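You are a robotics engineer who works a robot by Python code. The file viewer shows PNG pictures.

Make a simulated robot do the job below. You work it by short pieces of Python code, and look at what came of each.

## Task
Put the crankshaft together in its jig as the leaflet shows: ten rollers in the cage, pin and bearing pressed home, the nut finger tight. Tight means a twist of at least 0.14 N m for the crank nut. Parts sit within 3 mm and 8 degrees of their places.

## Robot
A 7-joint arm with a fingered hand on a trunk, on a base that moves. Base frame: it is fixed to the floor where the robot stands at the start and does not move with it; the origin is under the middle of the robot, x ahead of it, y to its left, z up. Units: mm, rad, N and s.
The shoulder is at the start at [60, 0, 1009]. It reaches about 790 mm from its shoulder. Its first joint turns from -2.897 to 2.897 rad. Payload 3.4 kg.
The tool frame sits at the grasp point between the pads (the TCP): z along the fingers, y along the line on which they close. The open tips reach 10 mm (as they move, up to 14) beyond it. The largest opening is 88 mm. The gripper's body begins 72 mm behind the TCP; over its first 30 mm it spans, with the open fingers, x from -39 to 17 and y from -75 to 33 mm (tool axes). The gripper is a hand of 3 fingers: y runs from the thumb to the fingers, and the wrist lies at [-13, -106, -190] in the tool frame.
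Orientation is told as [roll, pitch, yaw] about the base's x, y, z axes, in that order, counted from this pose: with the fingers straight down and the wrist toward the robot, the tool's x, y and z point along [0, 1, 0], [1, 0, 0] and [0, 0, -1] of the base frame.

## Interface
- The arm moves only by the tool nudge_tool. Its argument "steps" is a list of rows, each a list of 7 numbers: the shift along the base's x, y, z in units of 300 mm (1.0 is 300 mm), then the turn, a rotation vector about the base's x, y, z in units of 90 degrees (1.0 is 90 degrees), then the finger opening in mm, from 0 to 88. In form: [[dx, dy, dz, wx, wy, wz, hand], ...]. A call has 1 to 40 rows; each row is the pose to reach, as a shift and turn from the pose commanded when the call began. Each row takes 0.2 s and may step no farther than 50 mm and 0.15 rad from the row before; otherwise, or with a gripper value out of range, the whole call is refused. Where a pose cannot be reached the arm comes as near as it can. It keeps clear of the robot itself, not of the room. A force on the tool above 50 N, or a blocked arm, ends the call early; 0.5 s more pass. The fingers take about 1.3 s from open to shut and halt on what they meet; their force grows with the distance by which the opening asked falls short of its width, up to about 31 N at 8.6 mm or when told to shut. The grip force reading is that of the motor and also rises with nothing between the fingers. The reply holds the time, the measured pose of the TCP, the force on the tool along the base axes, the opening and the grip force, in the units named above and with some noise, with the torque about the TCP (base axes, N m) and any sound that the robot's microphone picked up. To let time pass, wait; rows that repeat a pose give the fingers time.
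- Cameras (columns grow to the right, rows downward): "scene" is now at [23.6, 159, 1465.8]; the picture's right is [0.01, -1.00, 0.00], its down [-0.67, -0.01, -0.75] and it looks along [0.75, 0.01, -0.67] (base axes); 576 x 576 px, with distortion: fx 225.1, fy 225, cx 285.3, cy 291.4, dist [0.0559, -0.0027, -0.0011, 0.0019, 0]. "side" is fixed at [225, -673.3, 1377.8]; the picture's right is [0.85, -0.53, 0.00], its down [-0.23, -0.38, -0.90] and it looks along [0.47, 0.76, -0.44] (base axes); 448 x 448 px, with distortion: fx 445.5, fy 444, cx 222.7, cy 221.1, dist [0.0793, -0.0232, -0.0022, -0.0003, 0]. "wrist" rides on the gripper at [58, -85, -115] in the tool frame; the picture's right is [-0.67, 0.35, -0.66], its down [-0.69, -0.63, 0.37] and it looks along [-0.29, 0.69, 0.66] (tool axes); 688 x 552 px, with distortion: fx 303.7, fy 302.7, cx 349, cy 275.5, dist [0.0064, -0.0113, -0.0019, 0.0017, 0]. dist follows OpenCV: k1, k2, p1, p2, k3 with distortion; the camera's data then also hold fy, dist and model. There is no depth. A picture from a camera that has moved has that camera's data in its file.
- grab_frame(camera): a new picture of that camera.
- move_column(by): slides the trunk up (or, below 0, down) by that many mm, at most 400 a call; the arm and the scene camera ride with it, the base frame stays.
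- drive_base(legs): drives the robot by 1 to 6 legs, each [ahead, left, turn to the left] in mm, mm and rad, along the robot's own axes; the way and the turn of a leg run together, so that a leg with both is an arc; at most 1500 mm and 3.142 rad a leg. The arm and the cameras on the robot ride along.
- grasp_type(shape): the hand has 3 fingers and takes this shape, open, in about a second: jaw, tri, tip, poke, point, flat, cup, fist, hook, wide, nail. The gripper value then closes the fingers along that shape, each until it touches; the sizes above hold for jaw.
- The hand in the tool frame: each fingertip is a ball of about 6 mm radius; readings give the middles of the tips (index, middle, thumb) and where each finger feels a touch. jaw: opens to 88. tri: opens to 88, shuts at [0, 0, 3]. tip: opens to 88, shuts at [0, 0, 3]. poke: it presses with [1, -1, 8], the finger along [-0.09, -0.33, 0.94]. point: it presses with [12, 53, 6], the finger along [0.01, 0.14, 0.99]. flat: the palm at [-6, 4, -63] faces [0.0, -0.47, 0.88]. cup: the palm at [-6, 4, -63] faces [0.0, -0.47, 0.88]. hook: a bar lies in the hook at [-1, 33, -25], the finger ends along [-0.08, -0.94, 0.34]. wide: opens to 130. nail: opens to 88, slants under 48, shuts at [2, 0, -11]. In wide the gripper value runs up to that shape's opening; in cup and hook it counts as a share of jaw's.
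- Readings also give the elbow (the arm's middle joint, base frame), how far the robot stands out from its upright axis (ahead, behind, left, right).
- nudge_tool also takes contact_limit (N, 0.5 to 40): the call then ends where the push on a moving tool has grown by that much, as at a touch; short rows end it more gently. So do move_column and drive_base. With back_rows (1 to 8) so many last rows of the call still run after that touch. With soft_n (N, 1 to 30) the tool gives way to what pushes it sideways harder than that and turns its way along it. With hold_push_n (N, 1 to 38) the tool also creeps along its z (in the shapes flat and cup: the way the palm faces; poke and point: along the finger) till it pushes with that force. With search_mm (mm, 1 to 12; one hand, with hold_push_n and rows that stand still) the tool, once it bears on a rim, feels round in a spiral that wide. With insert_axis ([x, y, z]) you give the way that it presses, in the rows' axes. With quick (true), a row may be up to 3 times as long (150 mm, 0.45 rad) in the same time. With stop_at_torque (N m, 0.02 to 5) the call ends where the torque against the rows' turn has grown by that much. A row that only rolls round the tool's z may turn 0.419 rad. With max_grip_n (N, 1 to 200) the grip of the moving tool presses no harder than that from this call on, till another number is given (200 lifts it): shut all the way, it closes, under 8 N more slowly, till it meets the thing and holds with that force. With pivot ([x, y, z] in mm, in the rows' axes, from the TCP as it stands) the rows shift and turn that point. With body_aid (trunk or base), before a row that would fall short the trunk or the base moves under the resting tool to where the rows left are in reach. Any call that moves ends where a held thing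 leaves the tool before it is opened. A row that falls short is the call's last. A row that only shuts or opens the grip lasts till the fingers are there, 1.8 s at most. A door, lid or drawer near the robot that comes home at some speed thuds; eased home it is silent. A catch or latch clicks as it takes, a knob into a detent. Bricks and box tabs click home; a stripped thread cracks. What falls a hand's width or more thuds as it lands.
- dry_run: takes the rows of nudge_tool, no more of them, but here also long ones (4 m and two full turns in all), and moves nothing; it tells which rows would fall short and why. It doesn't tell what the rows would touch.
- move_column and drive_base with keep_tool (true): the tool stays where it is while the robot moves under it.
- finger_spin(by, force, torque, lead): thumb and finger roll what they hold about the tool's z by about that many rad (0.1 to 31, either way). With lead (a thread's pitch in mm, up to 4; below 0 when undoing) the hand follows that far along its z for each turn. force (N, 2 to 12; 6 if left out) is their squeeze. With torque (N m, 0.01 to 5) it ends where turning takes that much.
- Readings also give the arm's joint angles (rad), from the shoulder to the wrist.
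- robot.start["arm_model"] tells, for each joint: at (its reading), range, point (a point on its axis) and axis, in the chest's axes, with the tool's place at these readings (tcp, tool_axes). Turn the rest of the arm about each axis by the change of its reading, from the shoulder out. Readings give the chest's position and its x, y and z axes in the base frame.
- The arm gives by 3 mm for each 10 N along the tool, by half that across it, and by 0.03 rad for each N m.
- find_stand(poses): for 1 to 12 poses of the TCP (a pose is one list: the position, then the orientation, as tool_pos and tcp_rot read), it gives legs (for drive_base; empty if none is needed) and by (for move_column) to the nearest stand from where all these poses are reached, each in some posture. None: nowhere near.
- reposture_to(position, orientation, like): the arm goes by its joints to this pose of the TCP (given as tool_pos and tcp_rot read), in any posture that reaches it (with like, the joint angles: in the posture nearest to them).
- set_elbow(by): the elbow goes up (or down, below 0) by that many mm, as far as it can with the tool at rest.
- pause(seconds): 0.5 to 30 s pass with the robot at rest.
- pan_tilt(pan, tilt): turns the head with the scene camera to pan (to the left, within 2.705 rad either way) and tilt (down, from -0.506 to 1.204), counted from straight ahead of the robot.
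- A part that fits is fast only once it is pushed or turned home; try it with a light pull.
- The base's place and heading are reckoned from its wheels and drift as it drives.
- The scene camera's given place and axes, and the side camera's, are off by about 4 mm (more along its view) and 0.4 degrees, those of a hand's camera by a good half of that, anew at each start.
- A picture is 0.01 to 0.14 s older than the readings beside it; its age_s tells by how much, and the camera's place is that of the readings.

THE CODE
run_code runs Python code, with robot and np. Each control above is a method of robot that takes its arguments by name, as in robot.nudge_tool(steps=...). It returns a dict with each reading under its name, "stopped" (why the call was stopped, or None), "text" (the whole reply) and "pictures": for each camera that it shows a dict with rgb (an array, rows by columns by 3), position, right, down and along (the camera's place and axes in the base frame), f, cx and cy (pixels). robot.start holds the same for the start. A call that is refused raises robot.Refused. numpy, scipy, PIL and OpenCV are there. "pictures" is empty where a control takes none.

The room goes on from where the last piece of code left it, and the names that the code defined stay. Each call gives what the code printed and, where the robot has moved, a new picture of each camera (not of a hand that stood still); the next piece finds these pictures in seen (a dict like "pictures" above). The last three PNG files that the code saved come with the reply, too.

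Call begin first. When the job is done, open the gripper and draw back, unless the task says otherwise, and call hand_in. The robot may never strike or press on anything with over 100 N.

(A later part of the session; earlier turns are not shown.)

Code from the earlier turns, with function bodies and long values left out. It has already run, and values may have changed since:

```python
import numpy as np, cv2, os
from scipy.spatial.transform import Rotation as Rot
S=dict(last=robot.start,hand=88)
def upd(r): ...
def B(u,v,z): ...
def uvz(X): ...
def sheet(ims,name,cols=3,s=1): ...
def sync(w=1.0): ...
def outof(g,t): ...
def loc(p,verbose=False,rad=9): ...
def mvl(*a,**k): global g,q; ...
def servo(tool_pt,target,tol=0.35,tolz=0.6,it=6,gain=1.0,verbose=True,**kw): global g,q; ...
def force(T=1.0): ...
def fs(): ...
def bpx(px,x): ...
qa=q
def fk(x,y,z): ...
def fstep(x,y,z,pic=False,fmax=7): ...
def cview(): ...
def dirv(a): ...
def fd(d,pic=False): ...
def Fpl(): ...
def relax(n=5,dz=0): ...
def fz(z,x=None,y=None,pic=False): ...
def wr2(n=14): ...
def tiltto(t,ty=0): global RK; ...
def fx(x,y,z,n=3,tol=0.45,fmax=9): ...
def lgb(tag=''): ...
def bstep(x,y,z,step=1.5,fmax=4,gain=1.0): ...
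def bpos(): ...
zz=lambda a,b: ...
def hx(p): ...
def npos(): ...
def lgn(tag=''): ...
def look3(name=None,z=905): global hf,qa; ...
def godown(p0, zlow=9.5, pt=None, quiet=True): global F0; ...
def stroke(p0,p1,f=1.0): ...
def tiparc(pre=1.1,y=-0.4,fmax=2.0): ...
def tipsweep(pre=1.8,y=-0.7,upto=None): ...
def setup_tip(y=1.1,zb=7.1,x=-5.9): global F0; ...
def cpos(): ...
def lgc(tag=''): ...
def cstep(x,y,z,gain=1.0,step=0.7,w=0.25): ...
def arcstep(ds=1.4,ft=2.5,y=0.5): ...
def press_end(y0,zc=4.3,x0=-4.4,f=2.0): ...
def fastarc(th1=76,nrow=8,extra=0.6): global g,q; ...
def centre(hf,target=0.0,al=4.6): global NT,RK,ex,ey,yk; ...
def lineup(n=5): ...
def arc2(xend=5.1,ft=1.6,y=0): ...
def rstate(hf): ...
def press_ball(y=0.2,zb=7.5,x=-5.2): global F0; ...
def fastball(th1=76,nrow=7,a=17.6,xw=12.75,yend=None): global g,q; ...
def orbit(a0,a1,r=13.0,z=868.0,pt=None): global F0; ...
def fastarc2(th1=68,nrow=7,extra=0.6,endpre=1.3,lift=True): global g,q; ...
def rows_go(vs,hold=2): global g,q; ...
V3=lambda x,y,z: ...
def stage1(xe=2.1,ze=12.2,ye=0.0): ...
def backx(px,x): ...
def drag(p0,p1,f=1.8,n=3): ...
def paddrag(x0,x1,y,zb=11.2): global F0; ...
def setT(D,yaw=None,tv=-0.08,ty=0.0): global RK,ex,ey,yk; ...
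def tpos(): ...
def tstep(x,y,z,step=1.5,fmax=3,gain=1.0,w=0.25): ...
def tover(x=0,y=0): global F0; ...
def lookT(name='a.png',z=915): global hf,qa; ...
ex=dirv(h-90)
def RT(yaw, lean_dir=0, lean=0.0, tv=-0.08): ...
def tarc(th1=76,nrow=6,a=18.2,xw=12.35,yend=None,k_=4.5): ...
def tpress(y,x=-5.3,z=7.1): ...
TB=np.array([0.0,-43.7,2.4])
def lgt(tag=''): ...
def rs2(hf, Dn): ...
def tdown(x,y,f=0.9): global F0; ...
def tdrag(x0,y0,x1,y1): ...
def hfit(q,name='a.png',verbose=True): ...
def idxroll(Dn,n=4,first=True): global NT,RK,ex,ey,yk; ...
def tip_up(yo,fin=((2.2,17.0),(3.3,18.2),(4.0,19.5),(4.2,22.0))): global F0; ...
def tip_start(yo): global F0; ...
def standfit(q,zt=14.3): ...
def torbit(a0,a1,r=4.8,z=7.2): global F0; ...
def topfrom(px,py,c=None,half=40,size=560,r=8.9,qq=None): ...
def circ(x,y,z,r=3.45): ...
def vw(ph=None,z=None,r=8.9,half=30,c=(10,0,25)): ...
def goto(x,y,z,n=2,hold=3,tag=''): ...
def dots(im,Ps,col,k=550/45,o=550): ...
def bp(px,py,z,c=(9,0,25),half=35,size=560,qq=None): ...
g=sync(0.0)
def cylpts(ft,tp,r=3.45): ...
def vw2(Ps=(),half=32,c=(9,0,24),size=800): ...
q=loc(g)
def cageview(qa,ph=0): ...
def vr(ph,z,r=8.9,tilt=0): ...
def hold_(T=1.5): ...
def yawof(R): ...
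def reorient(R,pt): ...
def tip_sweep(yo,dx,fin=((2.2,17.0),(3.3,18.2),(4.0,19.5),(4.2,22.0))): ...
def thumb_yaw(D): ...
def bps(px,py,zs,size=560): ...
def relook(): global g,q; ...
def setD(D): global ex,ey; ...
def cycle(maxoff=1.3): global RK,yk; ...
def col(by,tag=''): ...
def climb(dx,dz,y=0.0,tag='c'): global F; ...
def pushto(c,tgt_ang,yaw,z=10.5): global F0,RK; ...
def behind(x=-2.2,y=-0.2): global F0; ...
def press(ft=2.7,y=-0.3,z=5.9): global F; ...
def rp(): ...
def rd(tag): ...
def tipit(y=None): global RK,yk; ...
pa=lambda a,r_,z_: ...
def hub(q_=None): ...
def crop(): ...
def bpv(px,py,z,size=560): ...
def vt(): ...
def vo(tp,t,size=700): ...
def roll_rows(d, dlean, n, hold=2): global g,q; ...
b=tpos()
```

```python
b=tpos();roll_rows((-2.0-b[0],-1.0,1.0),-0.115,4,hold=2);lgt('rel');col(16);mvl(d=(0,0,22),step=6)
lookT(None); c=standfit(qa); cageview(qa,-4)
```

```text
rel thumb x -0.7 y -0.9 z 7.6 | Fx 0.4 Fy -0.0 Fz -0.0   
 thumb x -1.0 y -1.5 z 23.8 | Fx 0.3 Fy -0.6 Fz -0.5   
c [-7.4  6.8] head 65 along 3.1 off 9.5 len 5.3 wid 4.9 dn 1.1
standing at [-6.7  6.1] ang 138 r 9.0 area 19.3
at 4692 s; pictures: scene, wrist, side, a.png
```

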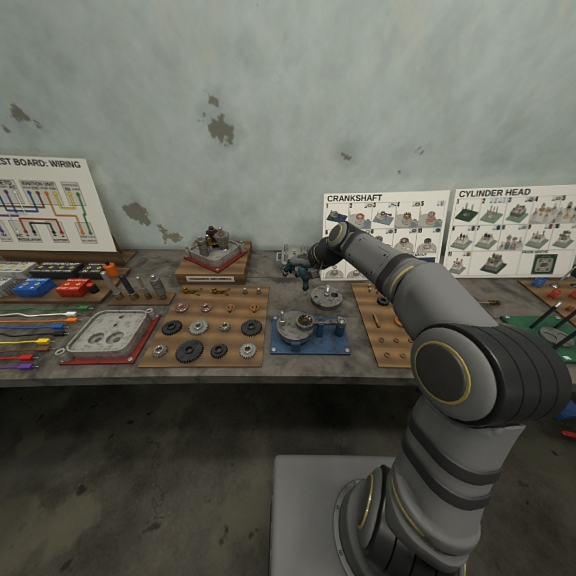

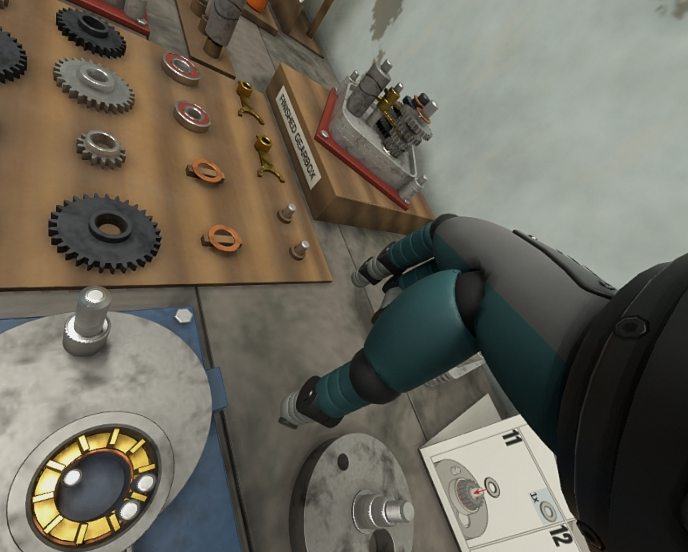

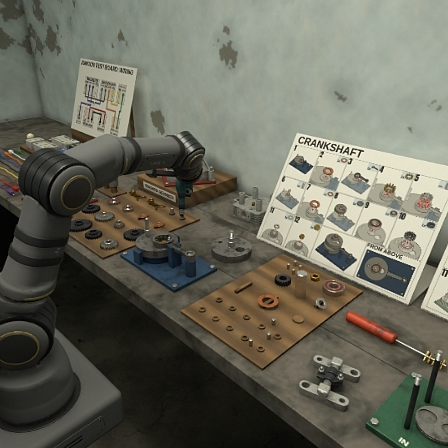

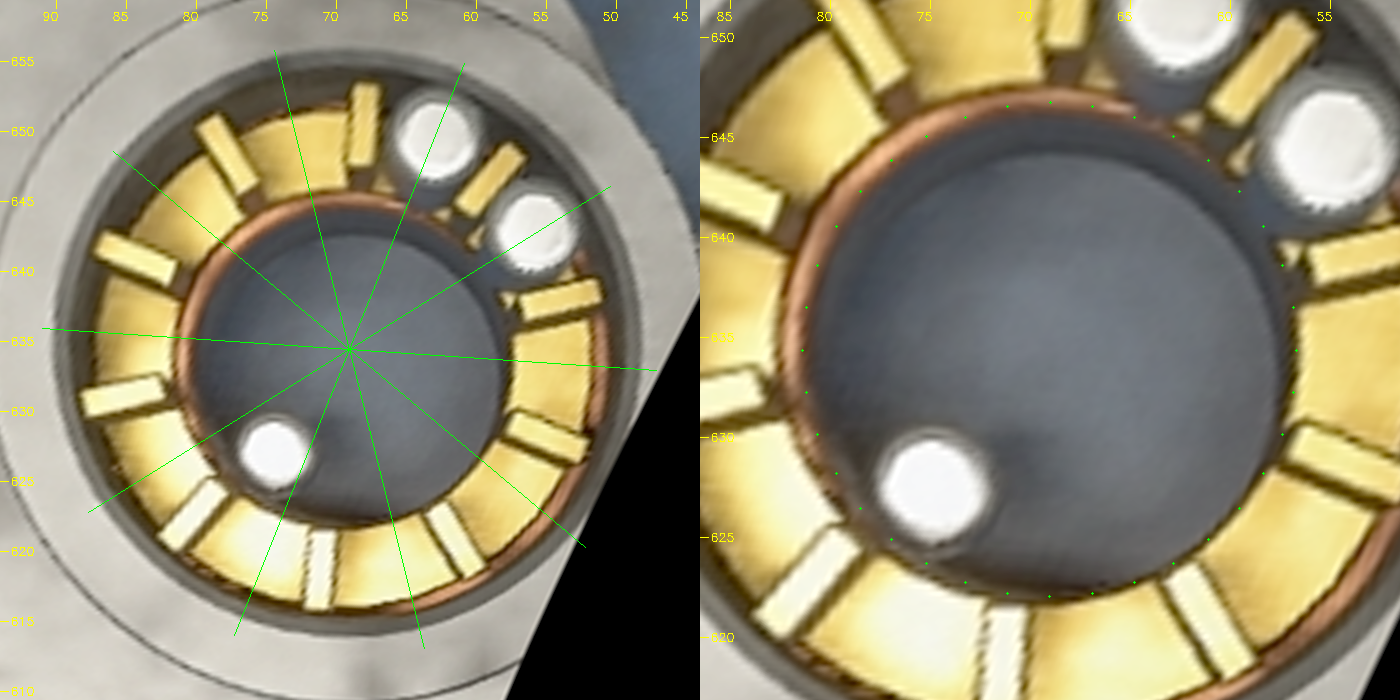

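```python
setD(119);RK=RT(42,119+180,0.085)
mvl(d=(0,0,10));tover(1,0)
mvl(d=fk(2,0,25)-outof(q,TB),step=4);servo(TB,fk(3,0,23.6),tol=0.6,tolz=0.7,it=3,verbose=False);lgt()
for x in (5.8,7.2,8.0):
    if not tstep(x,0.4,23.4,fmax=1.4): break
tstep(2,2,23.6);tstep(-1.7,4.2,22);servo(TB,fk(-1.9,4.6,22),tol=0.5,tolz=1.0,it=3,verbose=False);F0=force(1.5);lgt()
for z in (12,6.6): col(z-tpos()[2])
goto(0.0,4.6,6.4,tag='touch');F=hold_(0.8);relook();ims=[vr(19,14.2)]
for y in (2.4,0.1):
    goto(0.7,y,6.3,n=3,hold=3,tag='roll');F=hold_(0.8);relook();ims.append(vr(0,14.2))
sheet(ims,'a.png',cols=3)
```

```text
over thumb x 0.6 y 0.4 z 45.1 | Fx 0.0 Fy 0.0 Fz 0.0   
 thumb x 3.2 y 0.0 z 24.0 | Fx 0.3 Fy -0.4 Fz -0.2   
 thumb x 5.9 y 0.7 z 23.5 | Fx -0.1 Fy -0.2 Fz -0.3   
 thumb x 7.2 y 0.3 z 23.3 | Fx -0.4 Fy 0.2 Fz -0.0 touch dx 5.7 dy -1.7 dz -3.1  
 thumb x 7.7 y 0.4 z 23.2 | Fx -0.5 Fy -0.2 Fz 0.2 touch dx 4.9 dy -1.0 dz -1.8  
 thumb x 2.4 y 2.6 z 23.7 | Fx 0.1 Fy -0.4 Fz -0.1   
 thumb x -1.8 y 4.6 z 22.8 | Fx -0.1 Fy -0.1 Fz -0.0   
 thumb x -1.8 y 4.6 z 22.8 | Fx 0.0 Fy 0.0 Fz 0.0   
 thumb x -1.8 y 4.2 z 11.6 | Fx -0.1 Fy 0.4 Fz -0.4   
 thumb x -1.9 y 4.9 z 6.5 | Fx 0.0 Fy -0.6 Fz 0.2   
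touch thumb x -0.6 y 4.5 z 6.4 | Fx -1.0 Fy 0.2 Fz -0.0 touch dx 6.3 dy -1.1 dz 0.4  
held ang -31 thumb x -0.6 y 4.5 z 6.4 | Fx -0.7 Fy 0.4 Fz -0.2 touch dx 5.8 dy -1.6 dz 1.5  
roll thumb x 0.9 y 2.8 z 6.1 | Fx -1.4 Fy -0.1 Fz 0.4 touch dx 4.0 dy -1.2 dz 2.5  
held ang -7 thumb x 0.9 y 2.8 z 6.1 | Fx -1.9 Fy 0.2 Fz 0.7 touch dx 4.4 dy -0.8 dz 1.6  
roll thumb x 1.0 y -0.4 z 6.9 | Fx -1.3 Fy -0.1 Fz -0.1 touch dx 4.8 dy 0.4 dz 2.0  
held ang 4 thumb x 1.0 y -0.4 z 6.9 | Fx -1.3 Fy -0.1 Fz -0.1 touch dx 5.8 dy 0.3 dz 2.5
at 4715 s; pictures: scene, wrist, side, a.png
```

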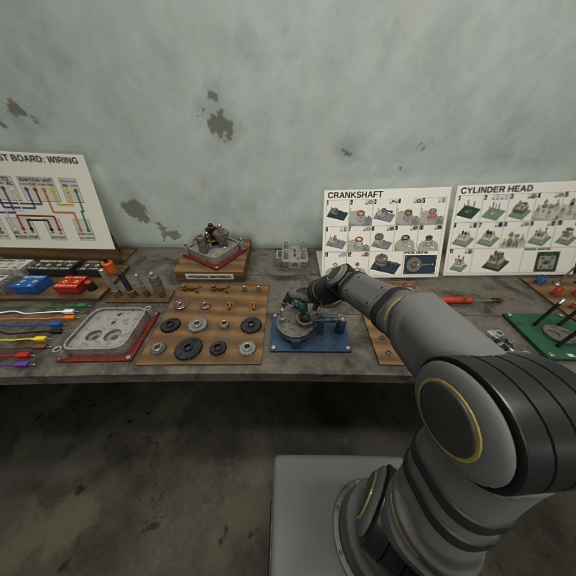

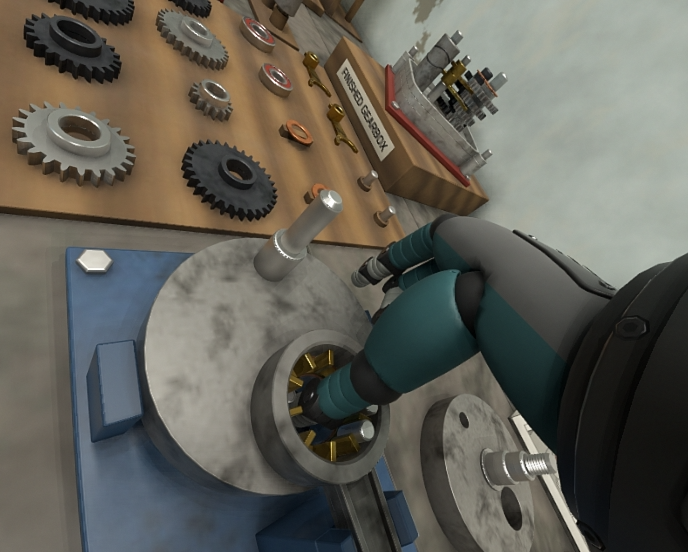

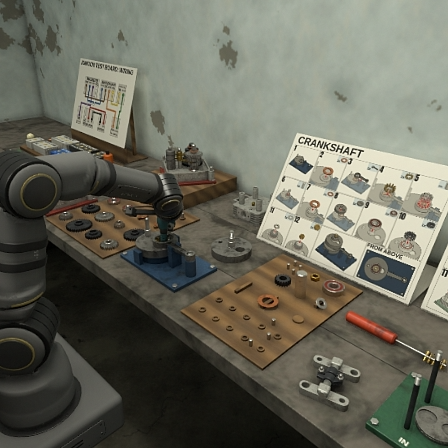

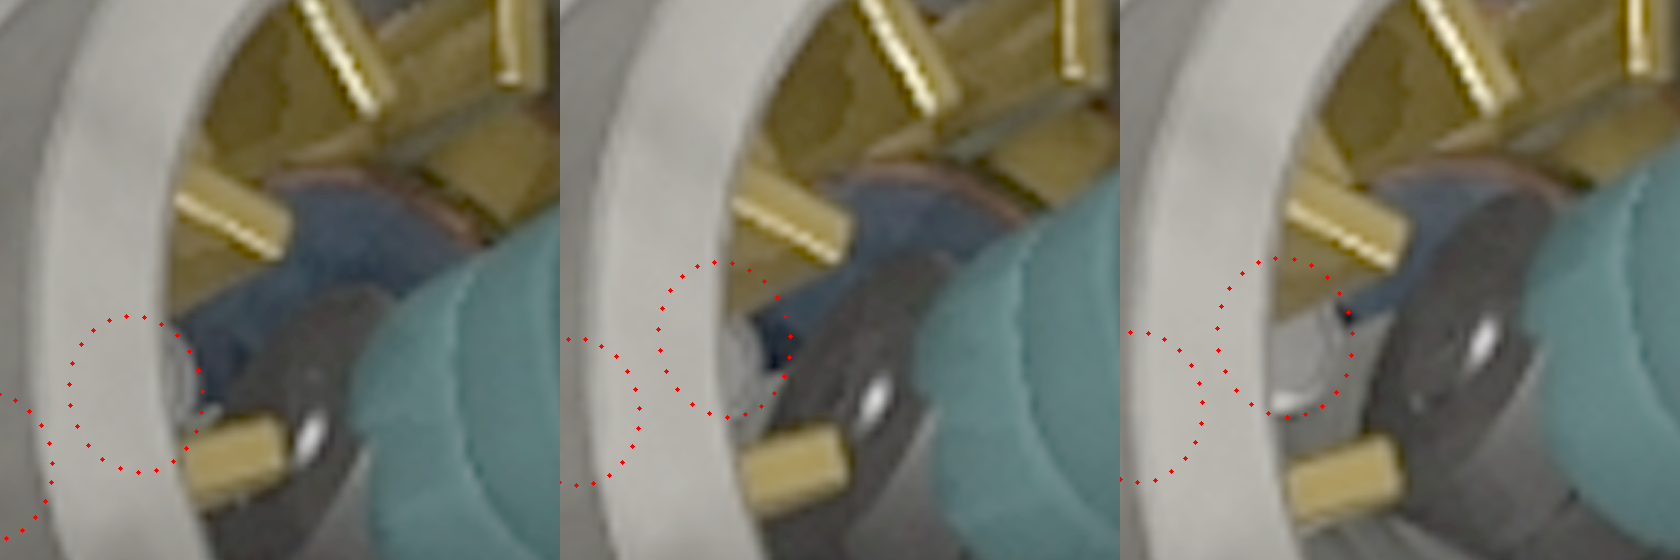

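```python
setD(123);z0=6.2;ims=[]
for by in (5,5.2):
    col(by,'up');ims.append(vr(0,tpos()[2]+14.2-z0))
F=hold_(0.5)
print(bpv(283,235,32.9))
sheet(ims,'a.png',cols=2)
```

```text
up thumb x 1.2 y -0.4 z 11.5 | Fx -0.7 Fy -0.1 Fz -0.5 touch dx 3.7 dy 1.6 dz 2.1  
up thumb x 1.0 y -0.8 z 16.9 | Fx -1.4 Fy 0.5 Fz -1.1 touch dx 5.3 dy 1.5 dz 0.3  
held ang -7 thumb x 1.0 y -0.8 z 16.9 | Fx -1.0 Fy 0.1 Fz 0.1 touch dx 5.1 dy 1.1 dz 0.0  
[12.6  3.3]
at 4717 s; pictures: scene, wrist, side, a.png
```

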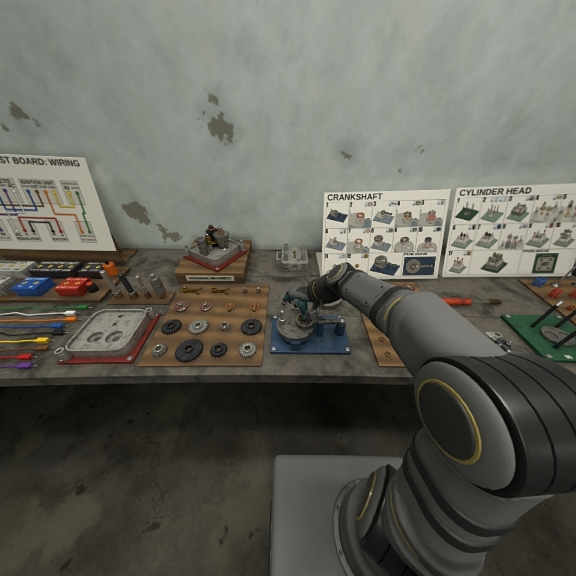

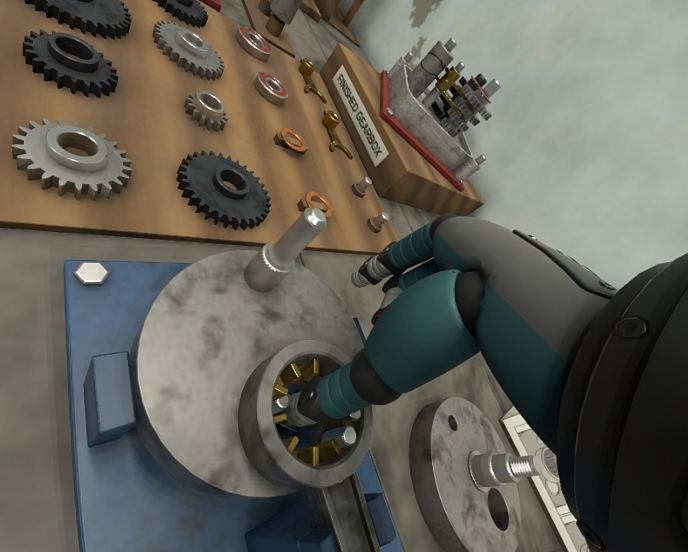

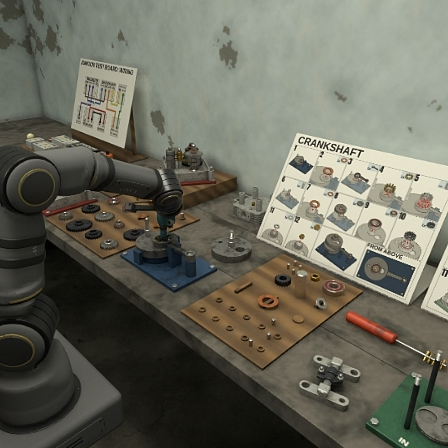

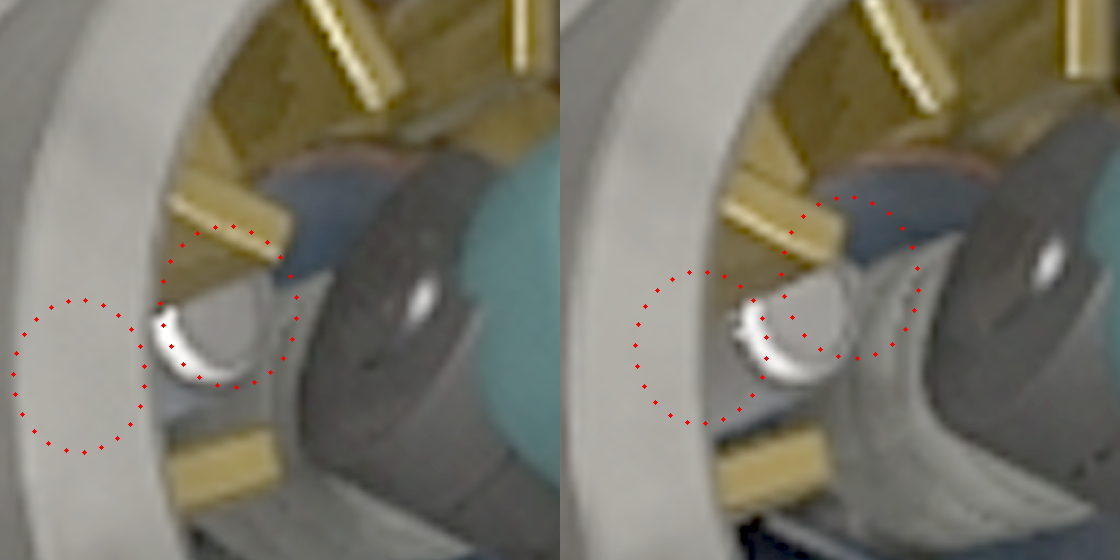

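```python
b=tpos();rows_go([V3(0,0.4,-2.5),V3(-0.1,0.9,-5.0),V3(-0.2,1.2,-6.5)],hold=2);lgt('down')
goto(-2.0,0.6,10.6,tag='rel');goto(-2.0,0.6,12.0);F0=force(4);relook();lgt('zero');ims=[vr(4,14.2)]
for x in (0.3,1.3,2.3):
    goto(x,0.6,12.0,hold=2);F=hold_(2.0)
ims.append(vr(4,14.2))
goto(-2.0,0.6,12);F=hold_(2.0);ims.append(vr(4,14.2))
sheet(ims,'a.png',cols=3)
```

```text
down thumb x 0.6 y 1.1 z 10.6 | Fx -1.0 Fy 0.1 Fz -0.2 touch dx 4.8 dy 0.7 dz 1.6  
rel thumb x -2.2 y 1.2 z 9.9 | Fx -0.5 Fy 0.3 Fz -0.1   
 thumb x -1.6 y 0.3 z 12.7 | Fx -0.3 Fy 0.0 Fz 0.2   
zero thumb x -1.6 y 0.4 z 12.7 | Fx 0.0 Fy 0.0 Fz 0.0   
 thumb x 0.1 y -0.1 z 12.2 | Fx -0.9 Fy 0.4 Fz 0.2 touch dx 5.8 dy 0.7 dz -0.2  
held ang -22 thumb x 0.1 y -0.1 z 12.2 | Fx -0.5 Fy 0.2 Fz 0.1 touch dx 5.7 dy 0.9 dz -0.1  
 thumb x 1.5 y 0.9 z 11.9 | Fx -1.1 Fy -0.4 Fz 0.0 touch dx 3.7 dy 1.3 dz 1.1  
held ang 15 thumb x 1.5 y 0.9 z 11.9 | Fx -1.3 Fy -0.4 Fz 0.5 touch dx 3.5 dy 0.6 dz 0.8  
 thumb x 1.8 y 0.9 z 11.8 | Fx -1.5 Fy -0.5 Fz 0.9 touch dx 4.2 dy 0.7 dz 0.7  
held ang 15 thumb x 1.8 y 0.9 z 11.8 | Fx -1.3 Fy -0.4 Fz 0.4 touch dx 4.4 dy 0.8 dz -0.4  
 thumb x -1.7 y -0.4 z 12.2 | Fx 0.2 Fy 0.1 Fz -0.1   
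held ang -59 thumb x -1.7 y -0.4 z 12.2 | Fx -0.1 Fy 0.2 Fz 0.1
at 4736 s; pictures: scene, wrist, side, a.png
```

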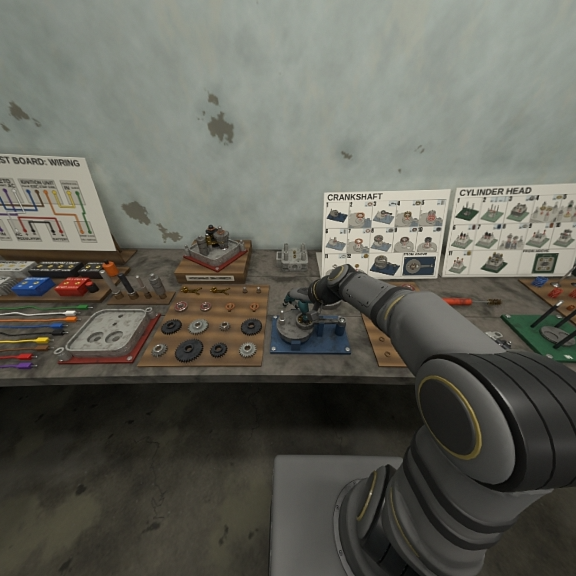

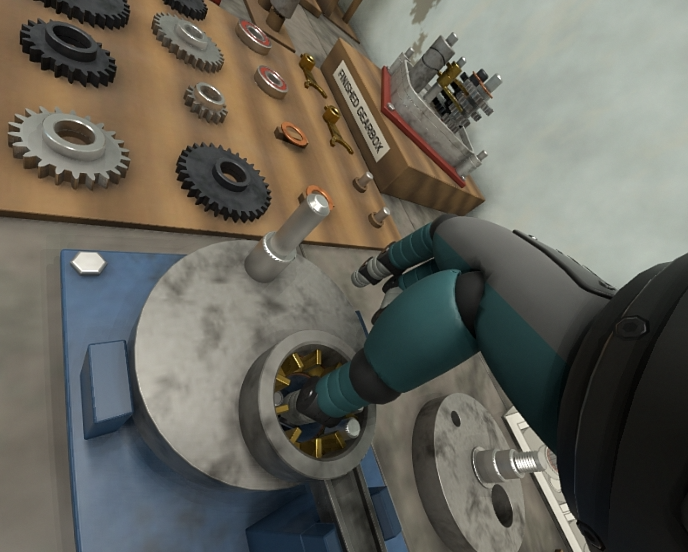

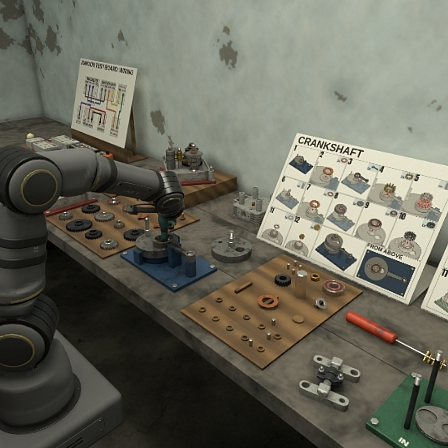

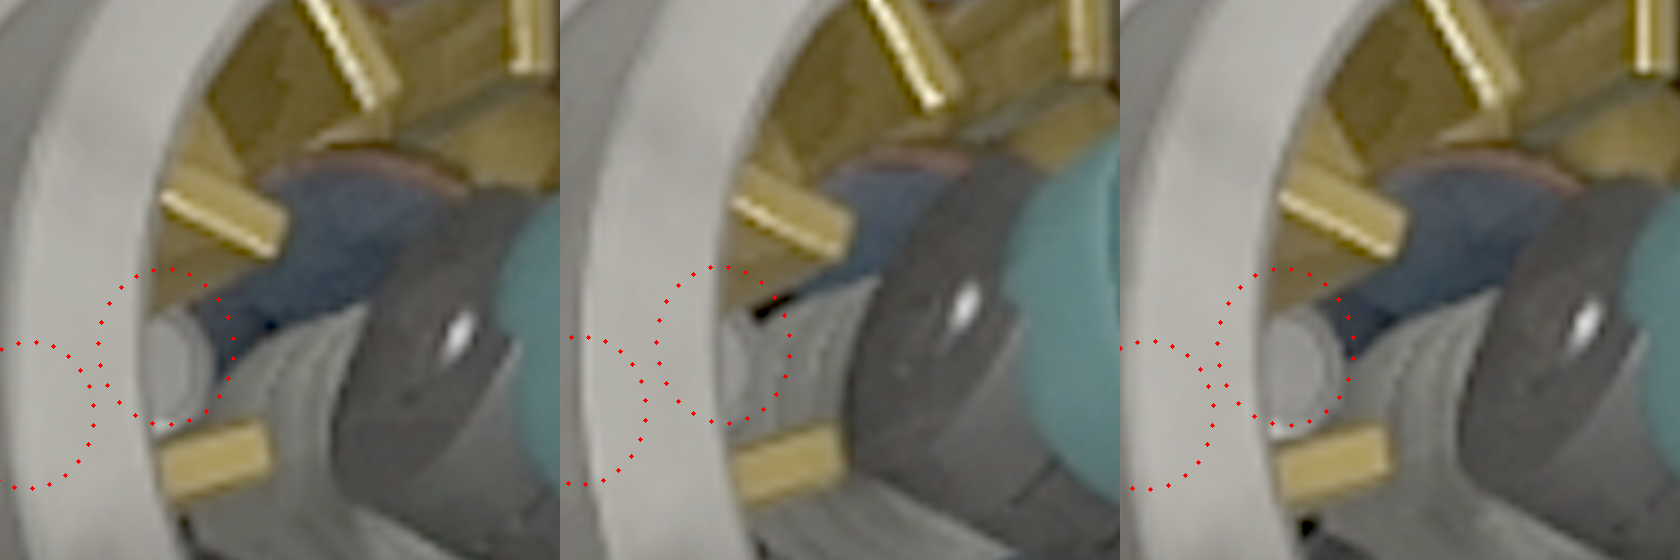

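```python
col(11.5);servo(TB,fk(3,0,23.4),tol=0.6,tolz=0.6,it=3,verbose=False);F0=force(1.5)
for x in (5.8,7.2,8.0,8.6,9.0):
    if not tstep(x,0.3,23.4,fmax=2.0): break
tstep(2,0.3,24);mvl(d=(0,0,22),step=6)
lookT(None);c=standfit(qa);cageview(qa,-4)
```

```text
thumb x -1.9 y -0.7 z 23.3 | Fx 0.4 Fy 0.5 Fz -0.1   
 thumb x 4.8 y 0.0 z 23.3 | Fx 0.0 Fy -0.3 Fz -0.1   
 thumb x 7.1 y 0.4 z 23.7 | Fx -0.2 Fy -0.0 Fz -0.1 touch dx 5.3 dy -2.9 dz -1.5  
 thumb x 7.6 y 0.5 z 23.5 | Fx -0.1 Fy -0.1 Fz -0.1 touch dx 5.1 dy -2.4 dz -1.5  
 thumb x 8.7 y 0.0 z 23.4 | Fx -1.1 Fy -0.2 Fz 0.2 touch dx 3.8 dy -0.8 dz -0.2  
 thumb x 8.7 y 0.0 z 23.3 | Fx -1.0 Fy 0.0 Fz 0.2 touch dx 4.5 dy -1.0 dz -0.6  
 thumb x 3.7 y 0.7 z 23.6 | Fx -0.0 Fy -0.1 Fz -0.3   
c [-6.3  6.8] head 64 along 3.2 off 8.7 len 5.4 wid 5.2 dn 0.9
standing at [-5.9  6.1] ang 134 r 8.5 area 20.4
at 4752 s; pictures: scene, wrist, side, a.png
```

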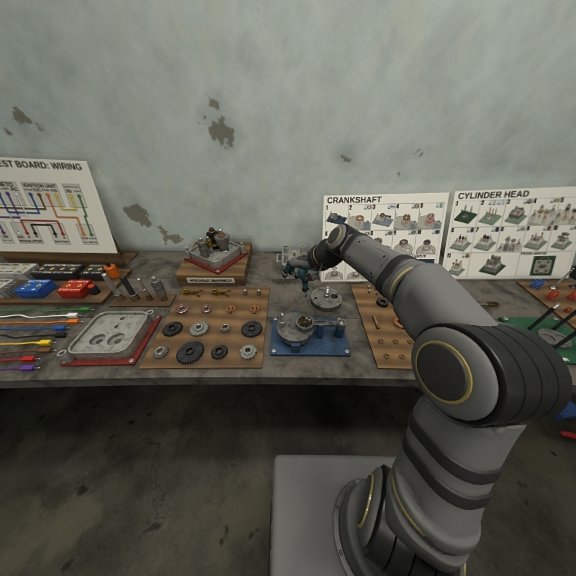

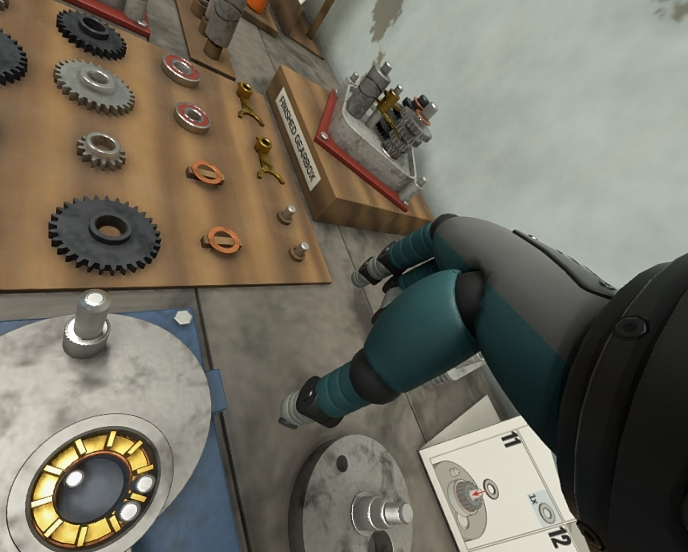

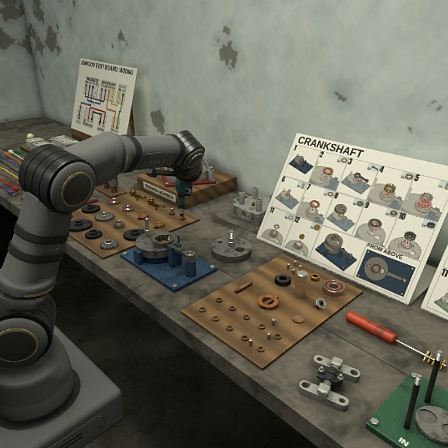

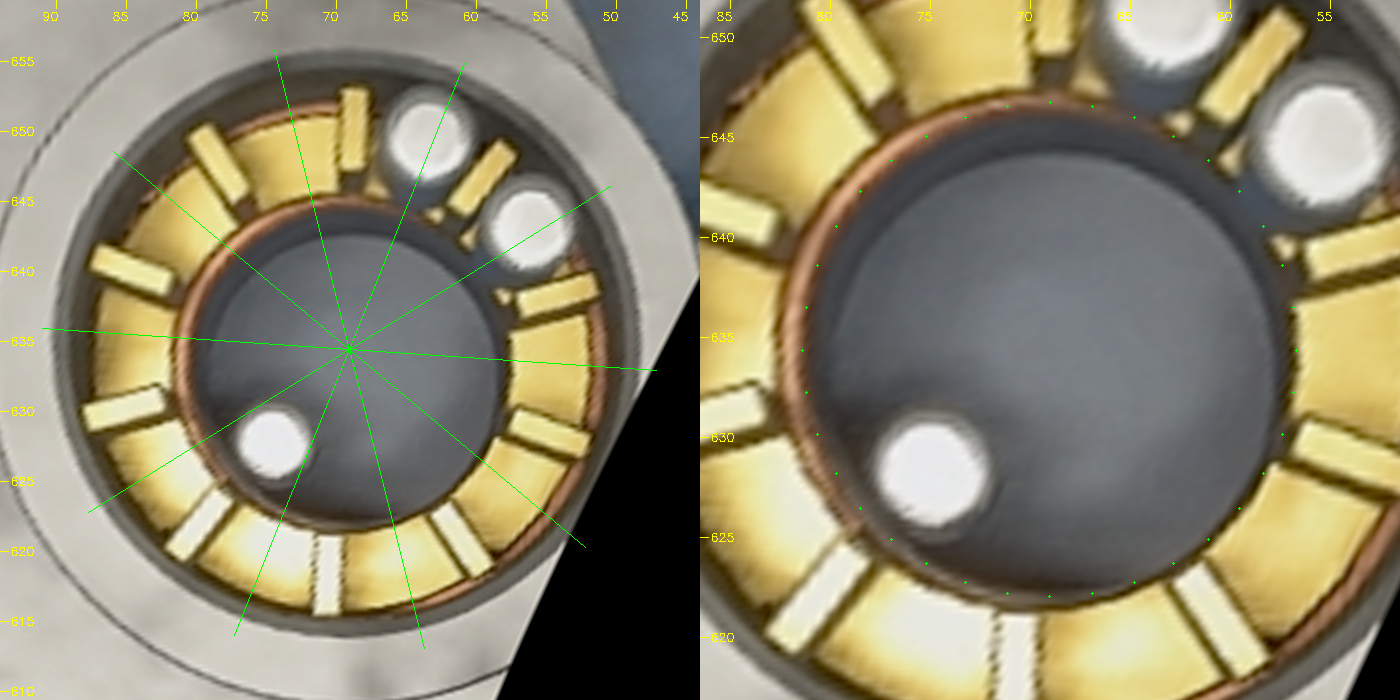

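```python
setD(122);RK=RT(42,122+180,0.095)
mvl(d=(0,0,10));tover(-1.5,2)
mvl(d=fk(-1.6,2.8,25)-outof(q,TB),step=4);servo(TB,fk(-1.7,3.4,22),tol=0.5,tolz=1.0,it=3,verbose=False);F0=force(2);lgt()
for z in (12,6.4): col(z-tpos()[2])
goto(0.2,3.4,6.2,tag='touch');ims=[vr(12,14.2)]
goto(0.7,0.4,6.1,n=3,hold=3,tag='roll');F=hold_(0.8);relook();ims.append(vr(0,14.2))
sheet(ims,'a.png',cols=2)
```

```text
over thumb x -0.9 y 1.9 z 46.3 | Fx 0.0 Fy 0.0 Fz 0.0   
 thumb x -1.7 y 3.6 z 21.6 | Fx 0.0 Fy 0.0 Fz 0.0   
 thumb x -1.1 y 3.0 z 12.3 | Fx 0.8 Fy 0.6 Fz 0.7   
 thumb x -1.6 y 3.9 z 6.5 | Fx 0.7 Fy -0.7 Fz 0.2   
touch thumb x 0.3 y 3.3 z 6.0 | Fx -0.8 Fy 0.3 Fz 0.3 touch dx 4.2 dy -0.5 dz 1.0  
roll thumb x 0.5 y 0.2 z 5.7 | Fx -1.0 Fy 0.2 Fz 0.5 touch dx 3.8 dy 1.1 dz -0.8  
held ang -14 thumb x 0.5 y 0.2 z 5.7 | Fx -1.0 Fy 0.3 Fz 0.5 touch dx 3.0 dy 0.5 dz -0.8
at 4766 s; pictures: scene, wrist, side, a.png
```

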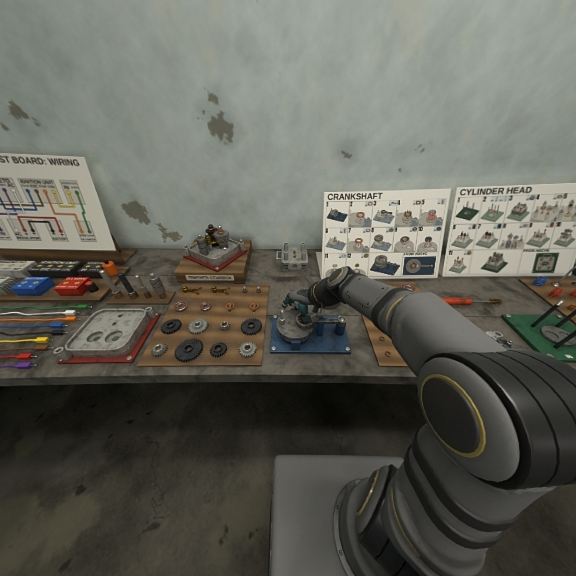

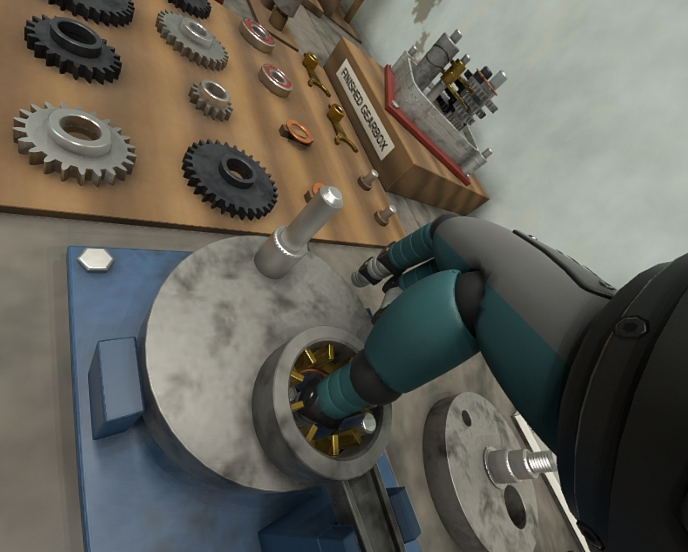

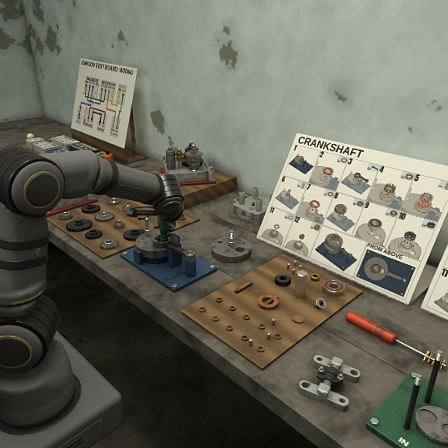

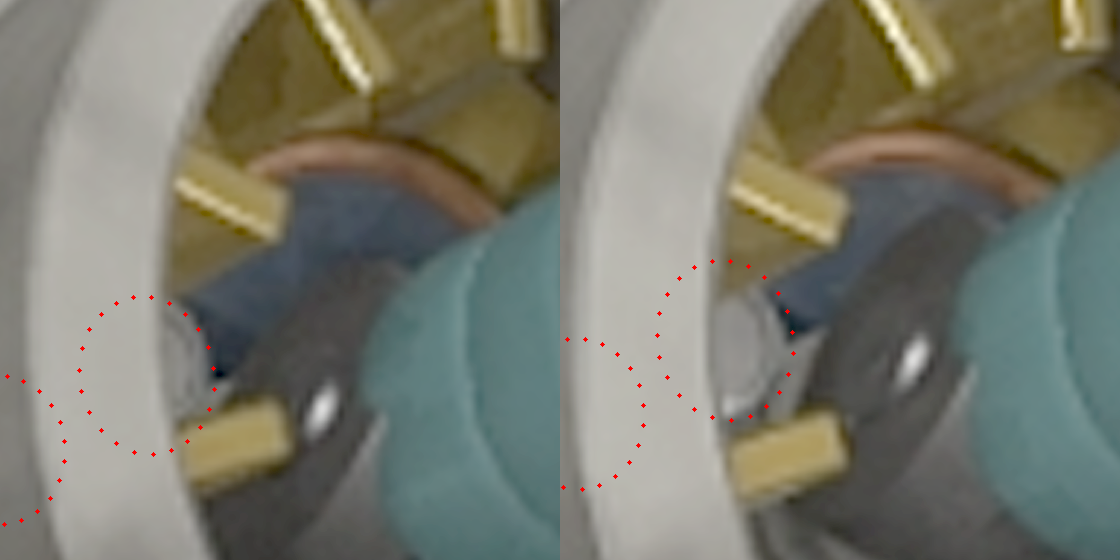

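```python
z0=5.8
col(10.5,'up');sheet([vr(0,tpos()[2]+14.2-z0)],'a.png',cols=1)
```

```text
up thumb x 1.0 y 0.3 z 16.7 | Fx -1.3 Fy 0.1 Fz 0.3 touch dx 3.9 dy 0.9 dz -0.1
at 4767 s; pictures: scene, wrist, side, a.png
```

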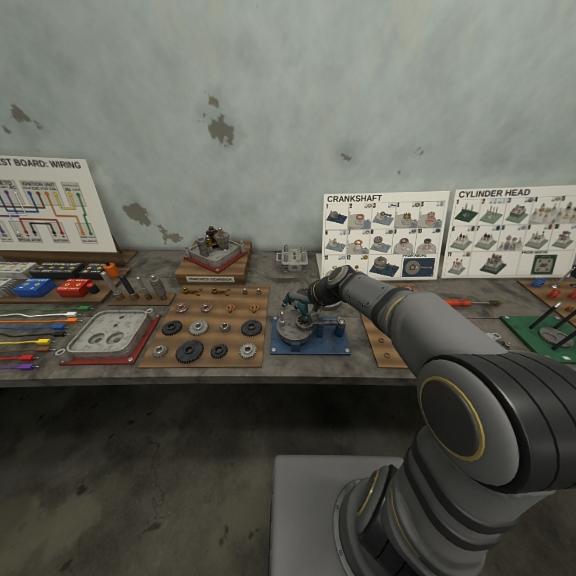

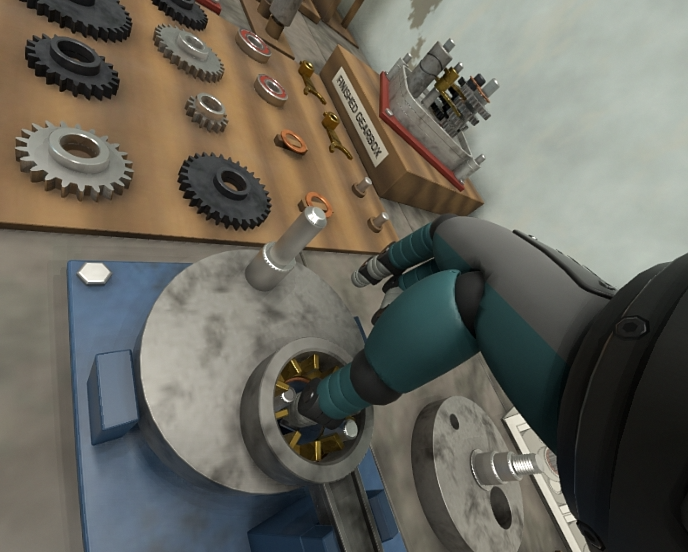

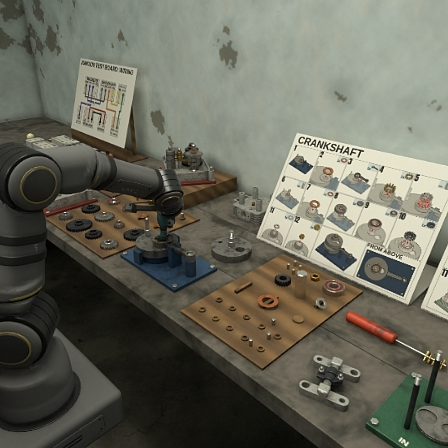

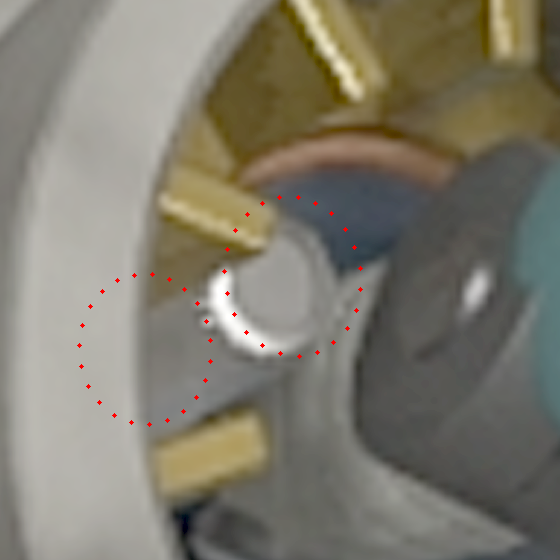

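```python
def sweep(P,hold=2):
    # P: rows of (dx,dy,dz,dlean) for the thumb ball, from where it stands
    global g,q
    ax=B(*dirv(np.degrees(np.arctan2(ex[1],ex[0]))+180+90));pv=S['cR']@TB;rows=[]
    for p in P:
        Rk=Rot.from_rotvec(ax*p[3]);dp=B(*V3(*p[:3]))+pv-Rk.apply(pv)
        rows.append([float(x) for x in list(dp/300)+list(Rk.as_rotvec()/(np.pi/2))+[S['hand']]])
    r=upd(robot.nudge_tool(steps=rows+[rows[-1]]*hold));S['cp']=S['cp']+dp;S['cR']=Rk.as_matrix()@S['cR'];g=sync(0.0);q=loc(g);return r
sweep([(1.5,0,6.5,0.04),(2.8,-0.1,13,0.09),(4.0,-0.2,16.3,0.11)],hold=1);lgt('swept')
sheet([vw2(cylpts((12.2,0,22.4),(12.2,0,36.6)),size=700,c=(9,0,30),half=36),vw2(size=700,c=(9,0,30),half=36)],'a.png',cols=2)
```

```text
swept thumb x 4.4 y -0.8 z 32.8 | Fx -0.4 Fy -0.2 Fz 0.3 touch dx 5.2 dy 1.4 dz -3.7
at 4768 s; pictures: scene, wrist, side, a.png
```

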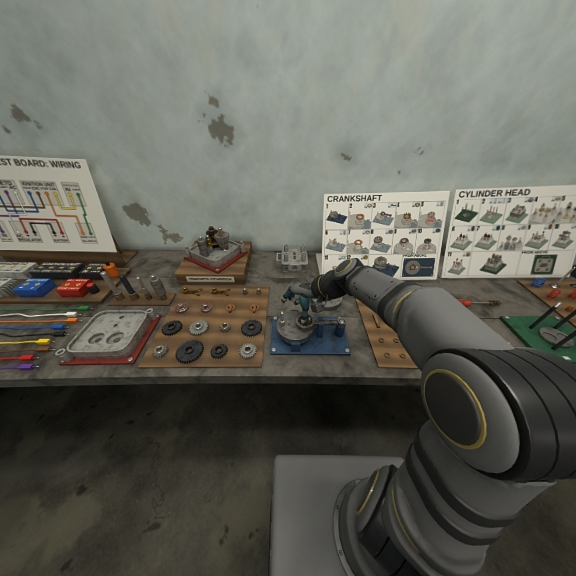

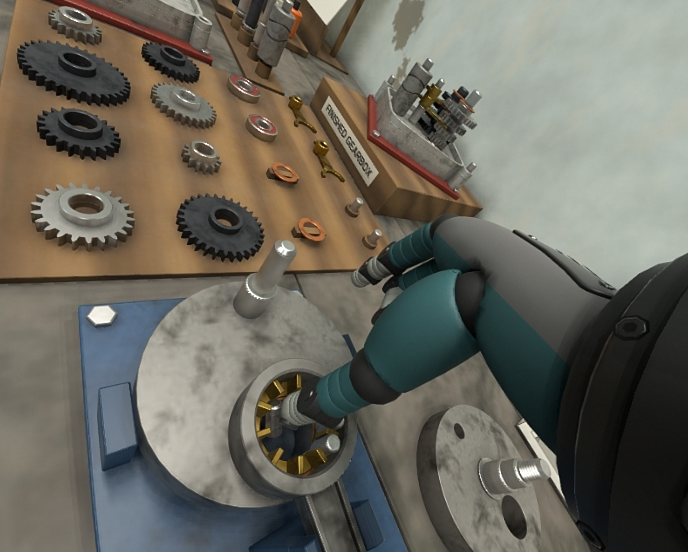

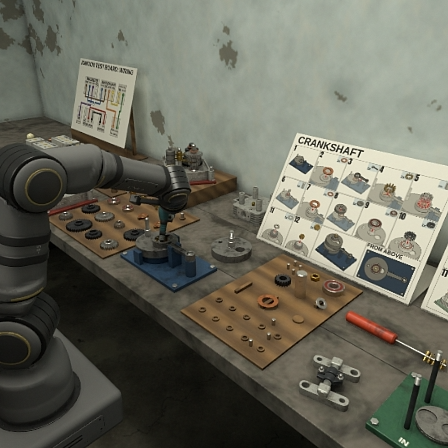

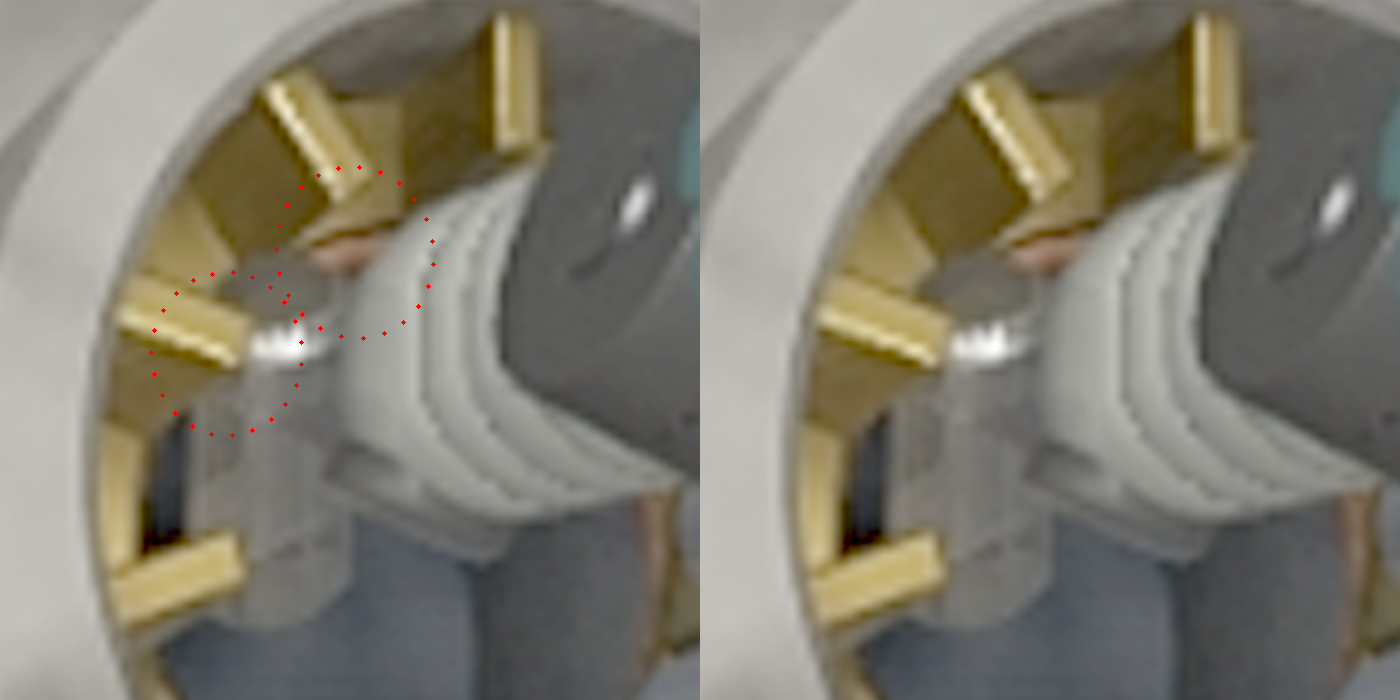

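```python
F=hold_(0.5);relook();lgt()
sheet([vw2(cylpts((3.6,4.2,17.5),(12.25,-0.55,27.5)),size=700,c=(9,0,30),half=36),vw2(size=700,c=(9,0,30),half=36)],'a.png',cols=2)
```

```text
held ang -50 thumb x 4.4 y -0.8 z 32.8 | Fx -0.2 Fy 0.3 Fz 0.7   
 thumb x 4.6 y -1.0 z 32.6 | Fx -0.2 Fy 0.3 Fz 0.7
at 4769 s; pictures: scene, wrist, side, a.png
```

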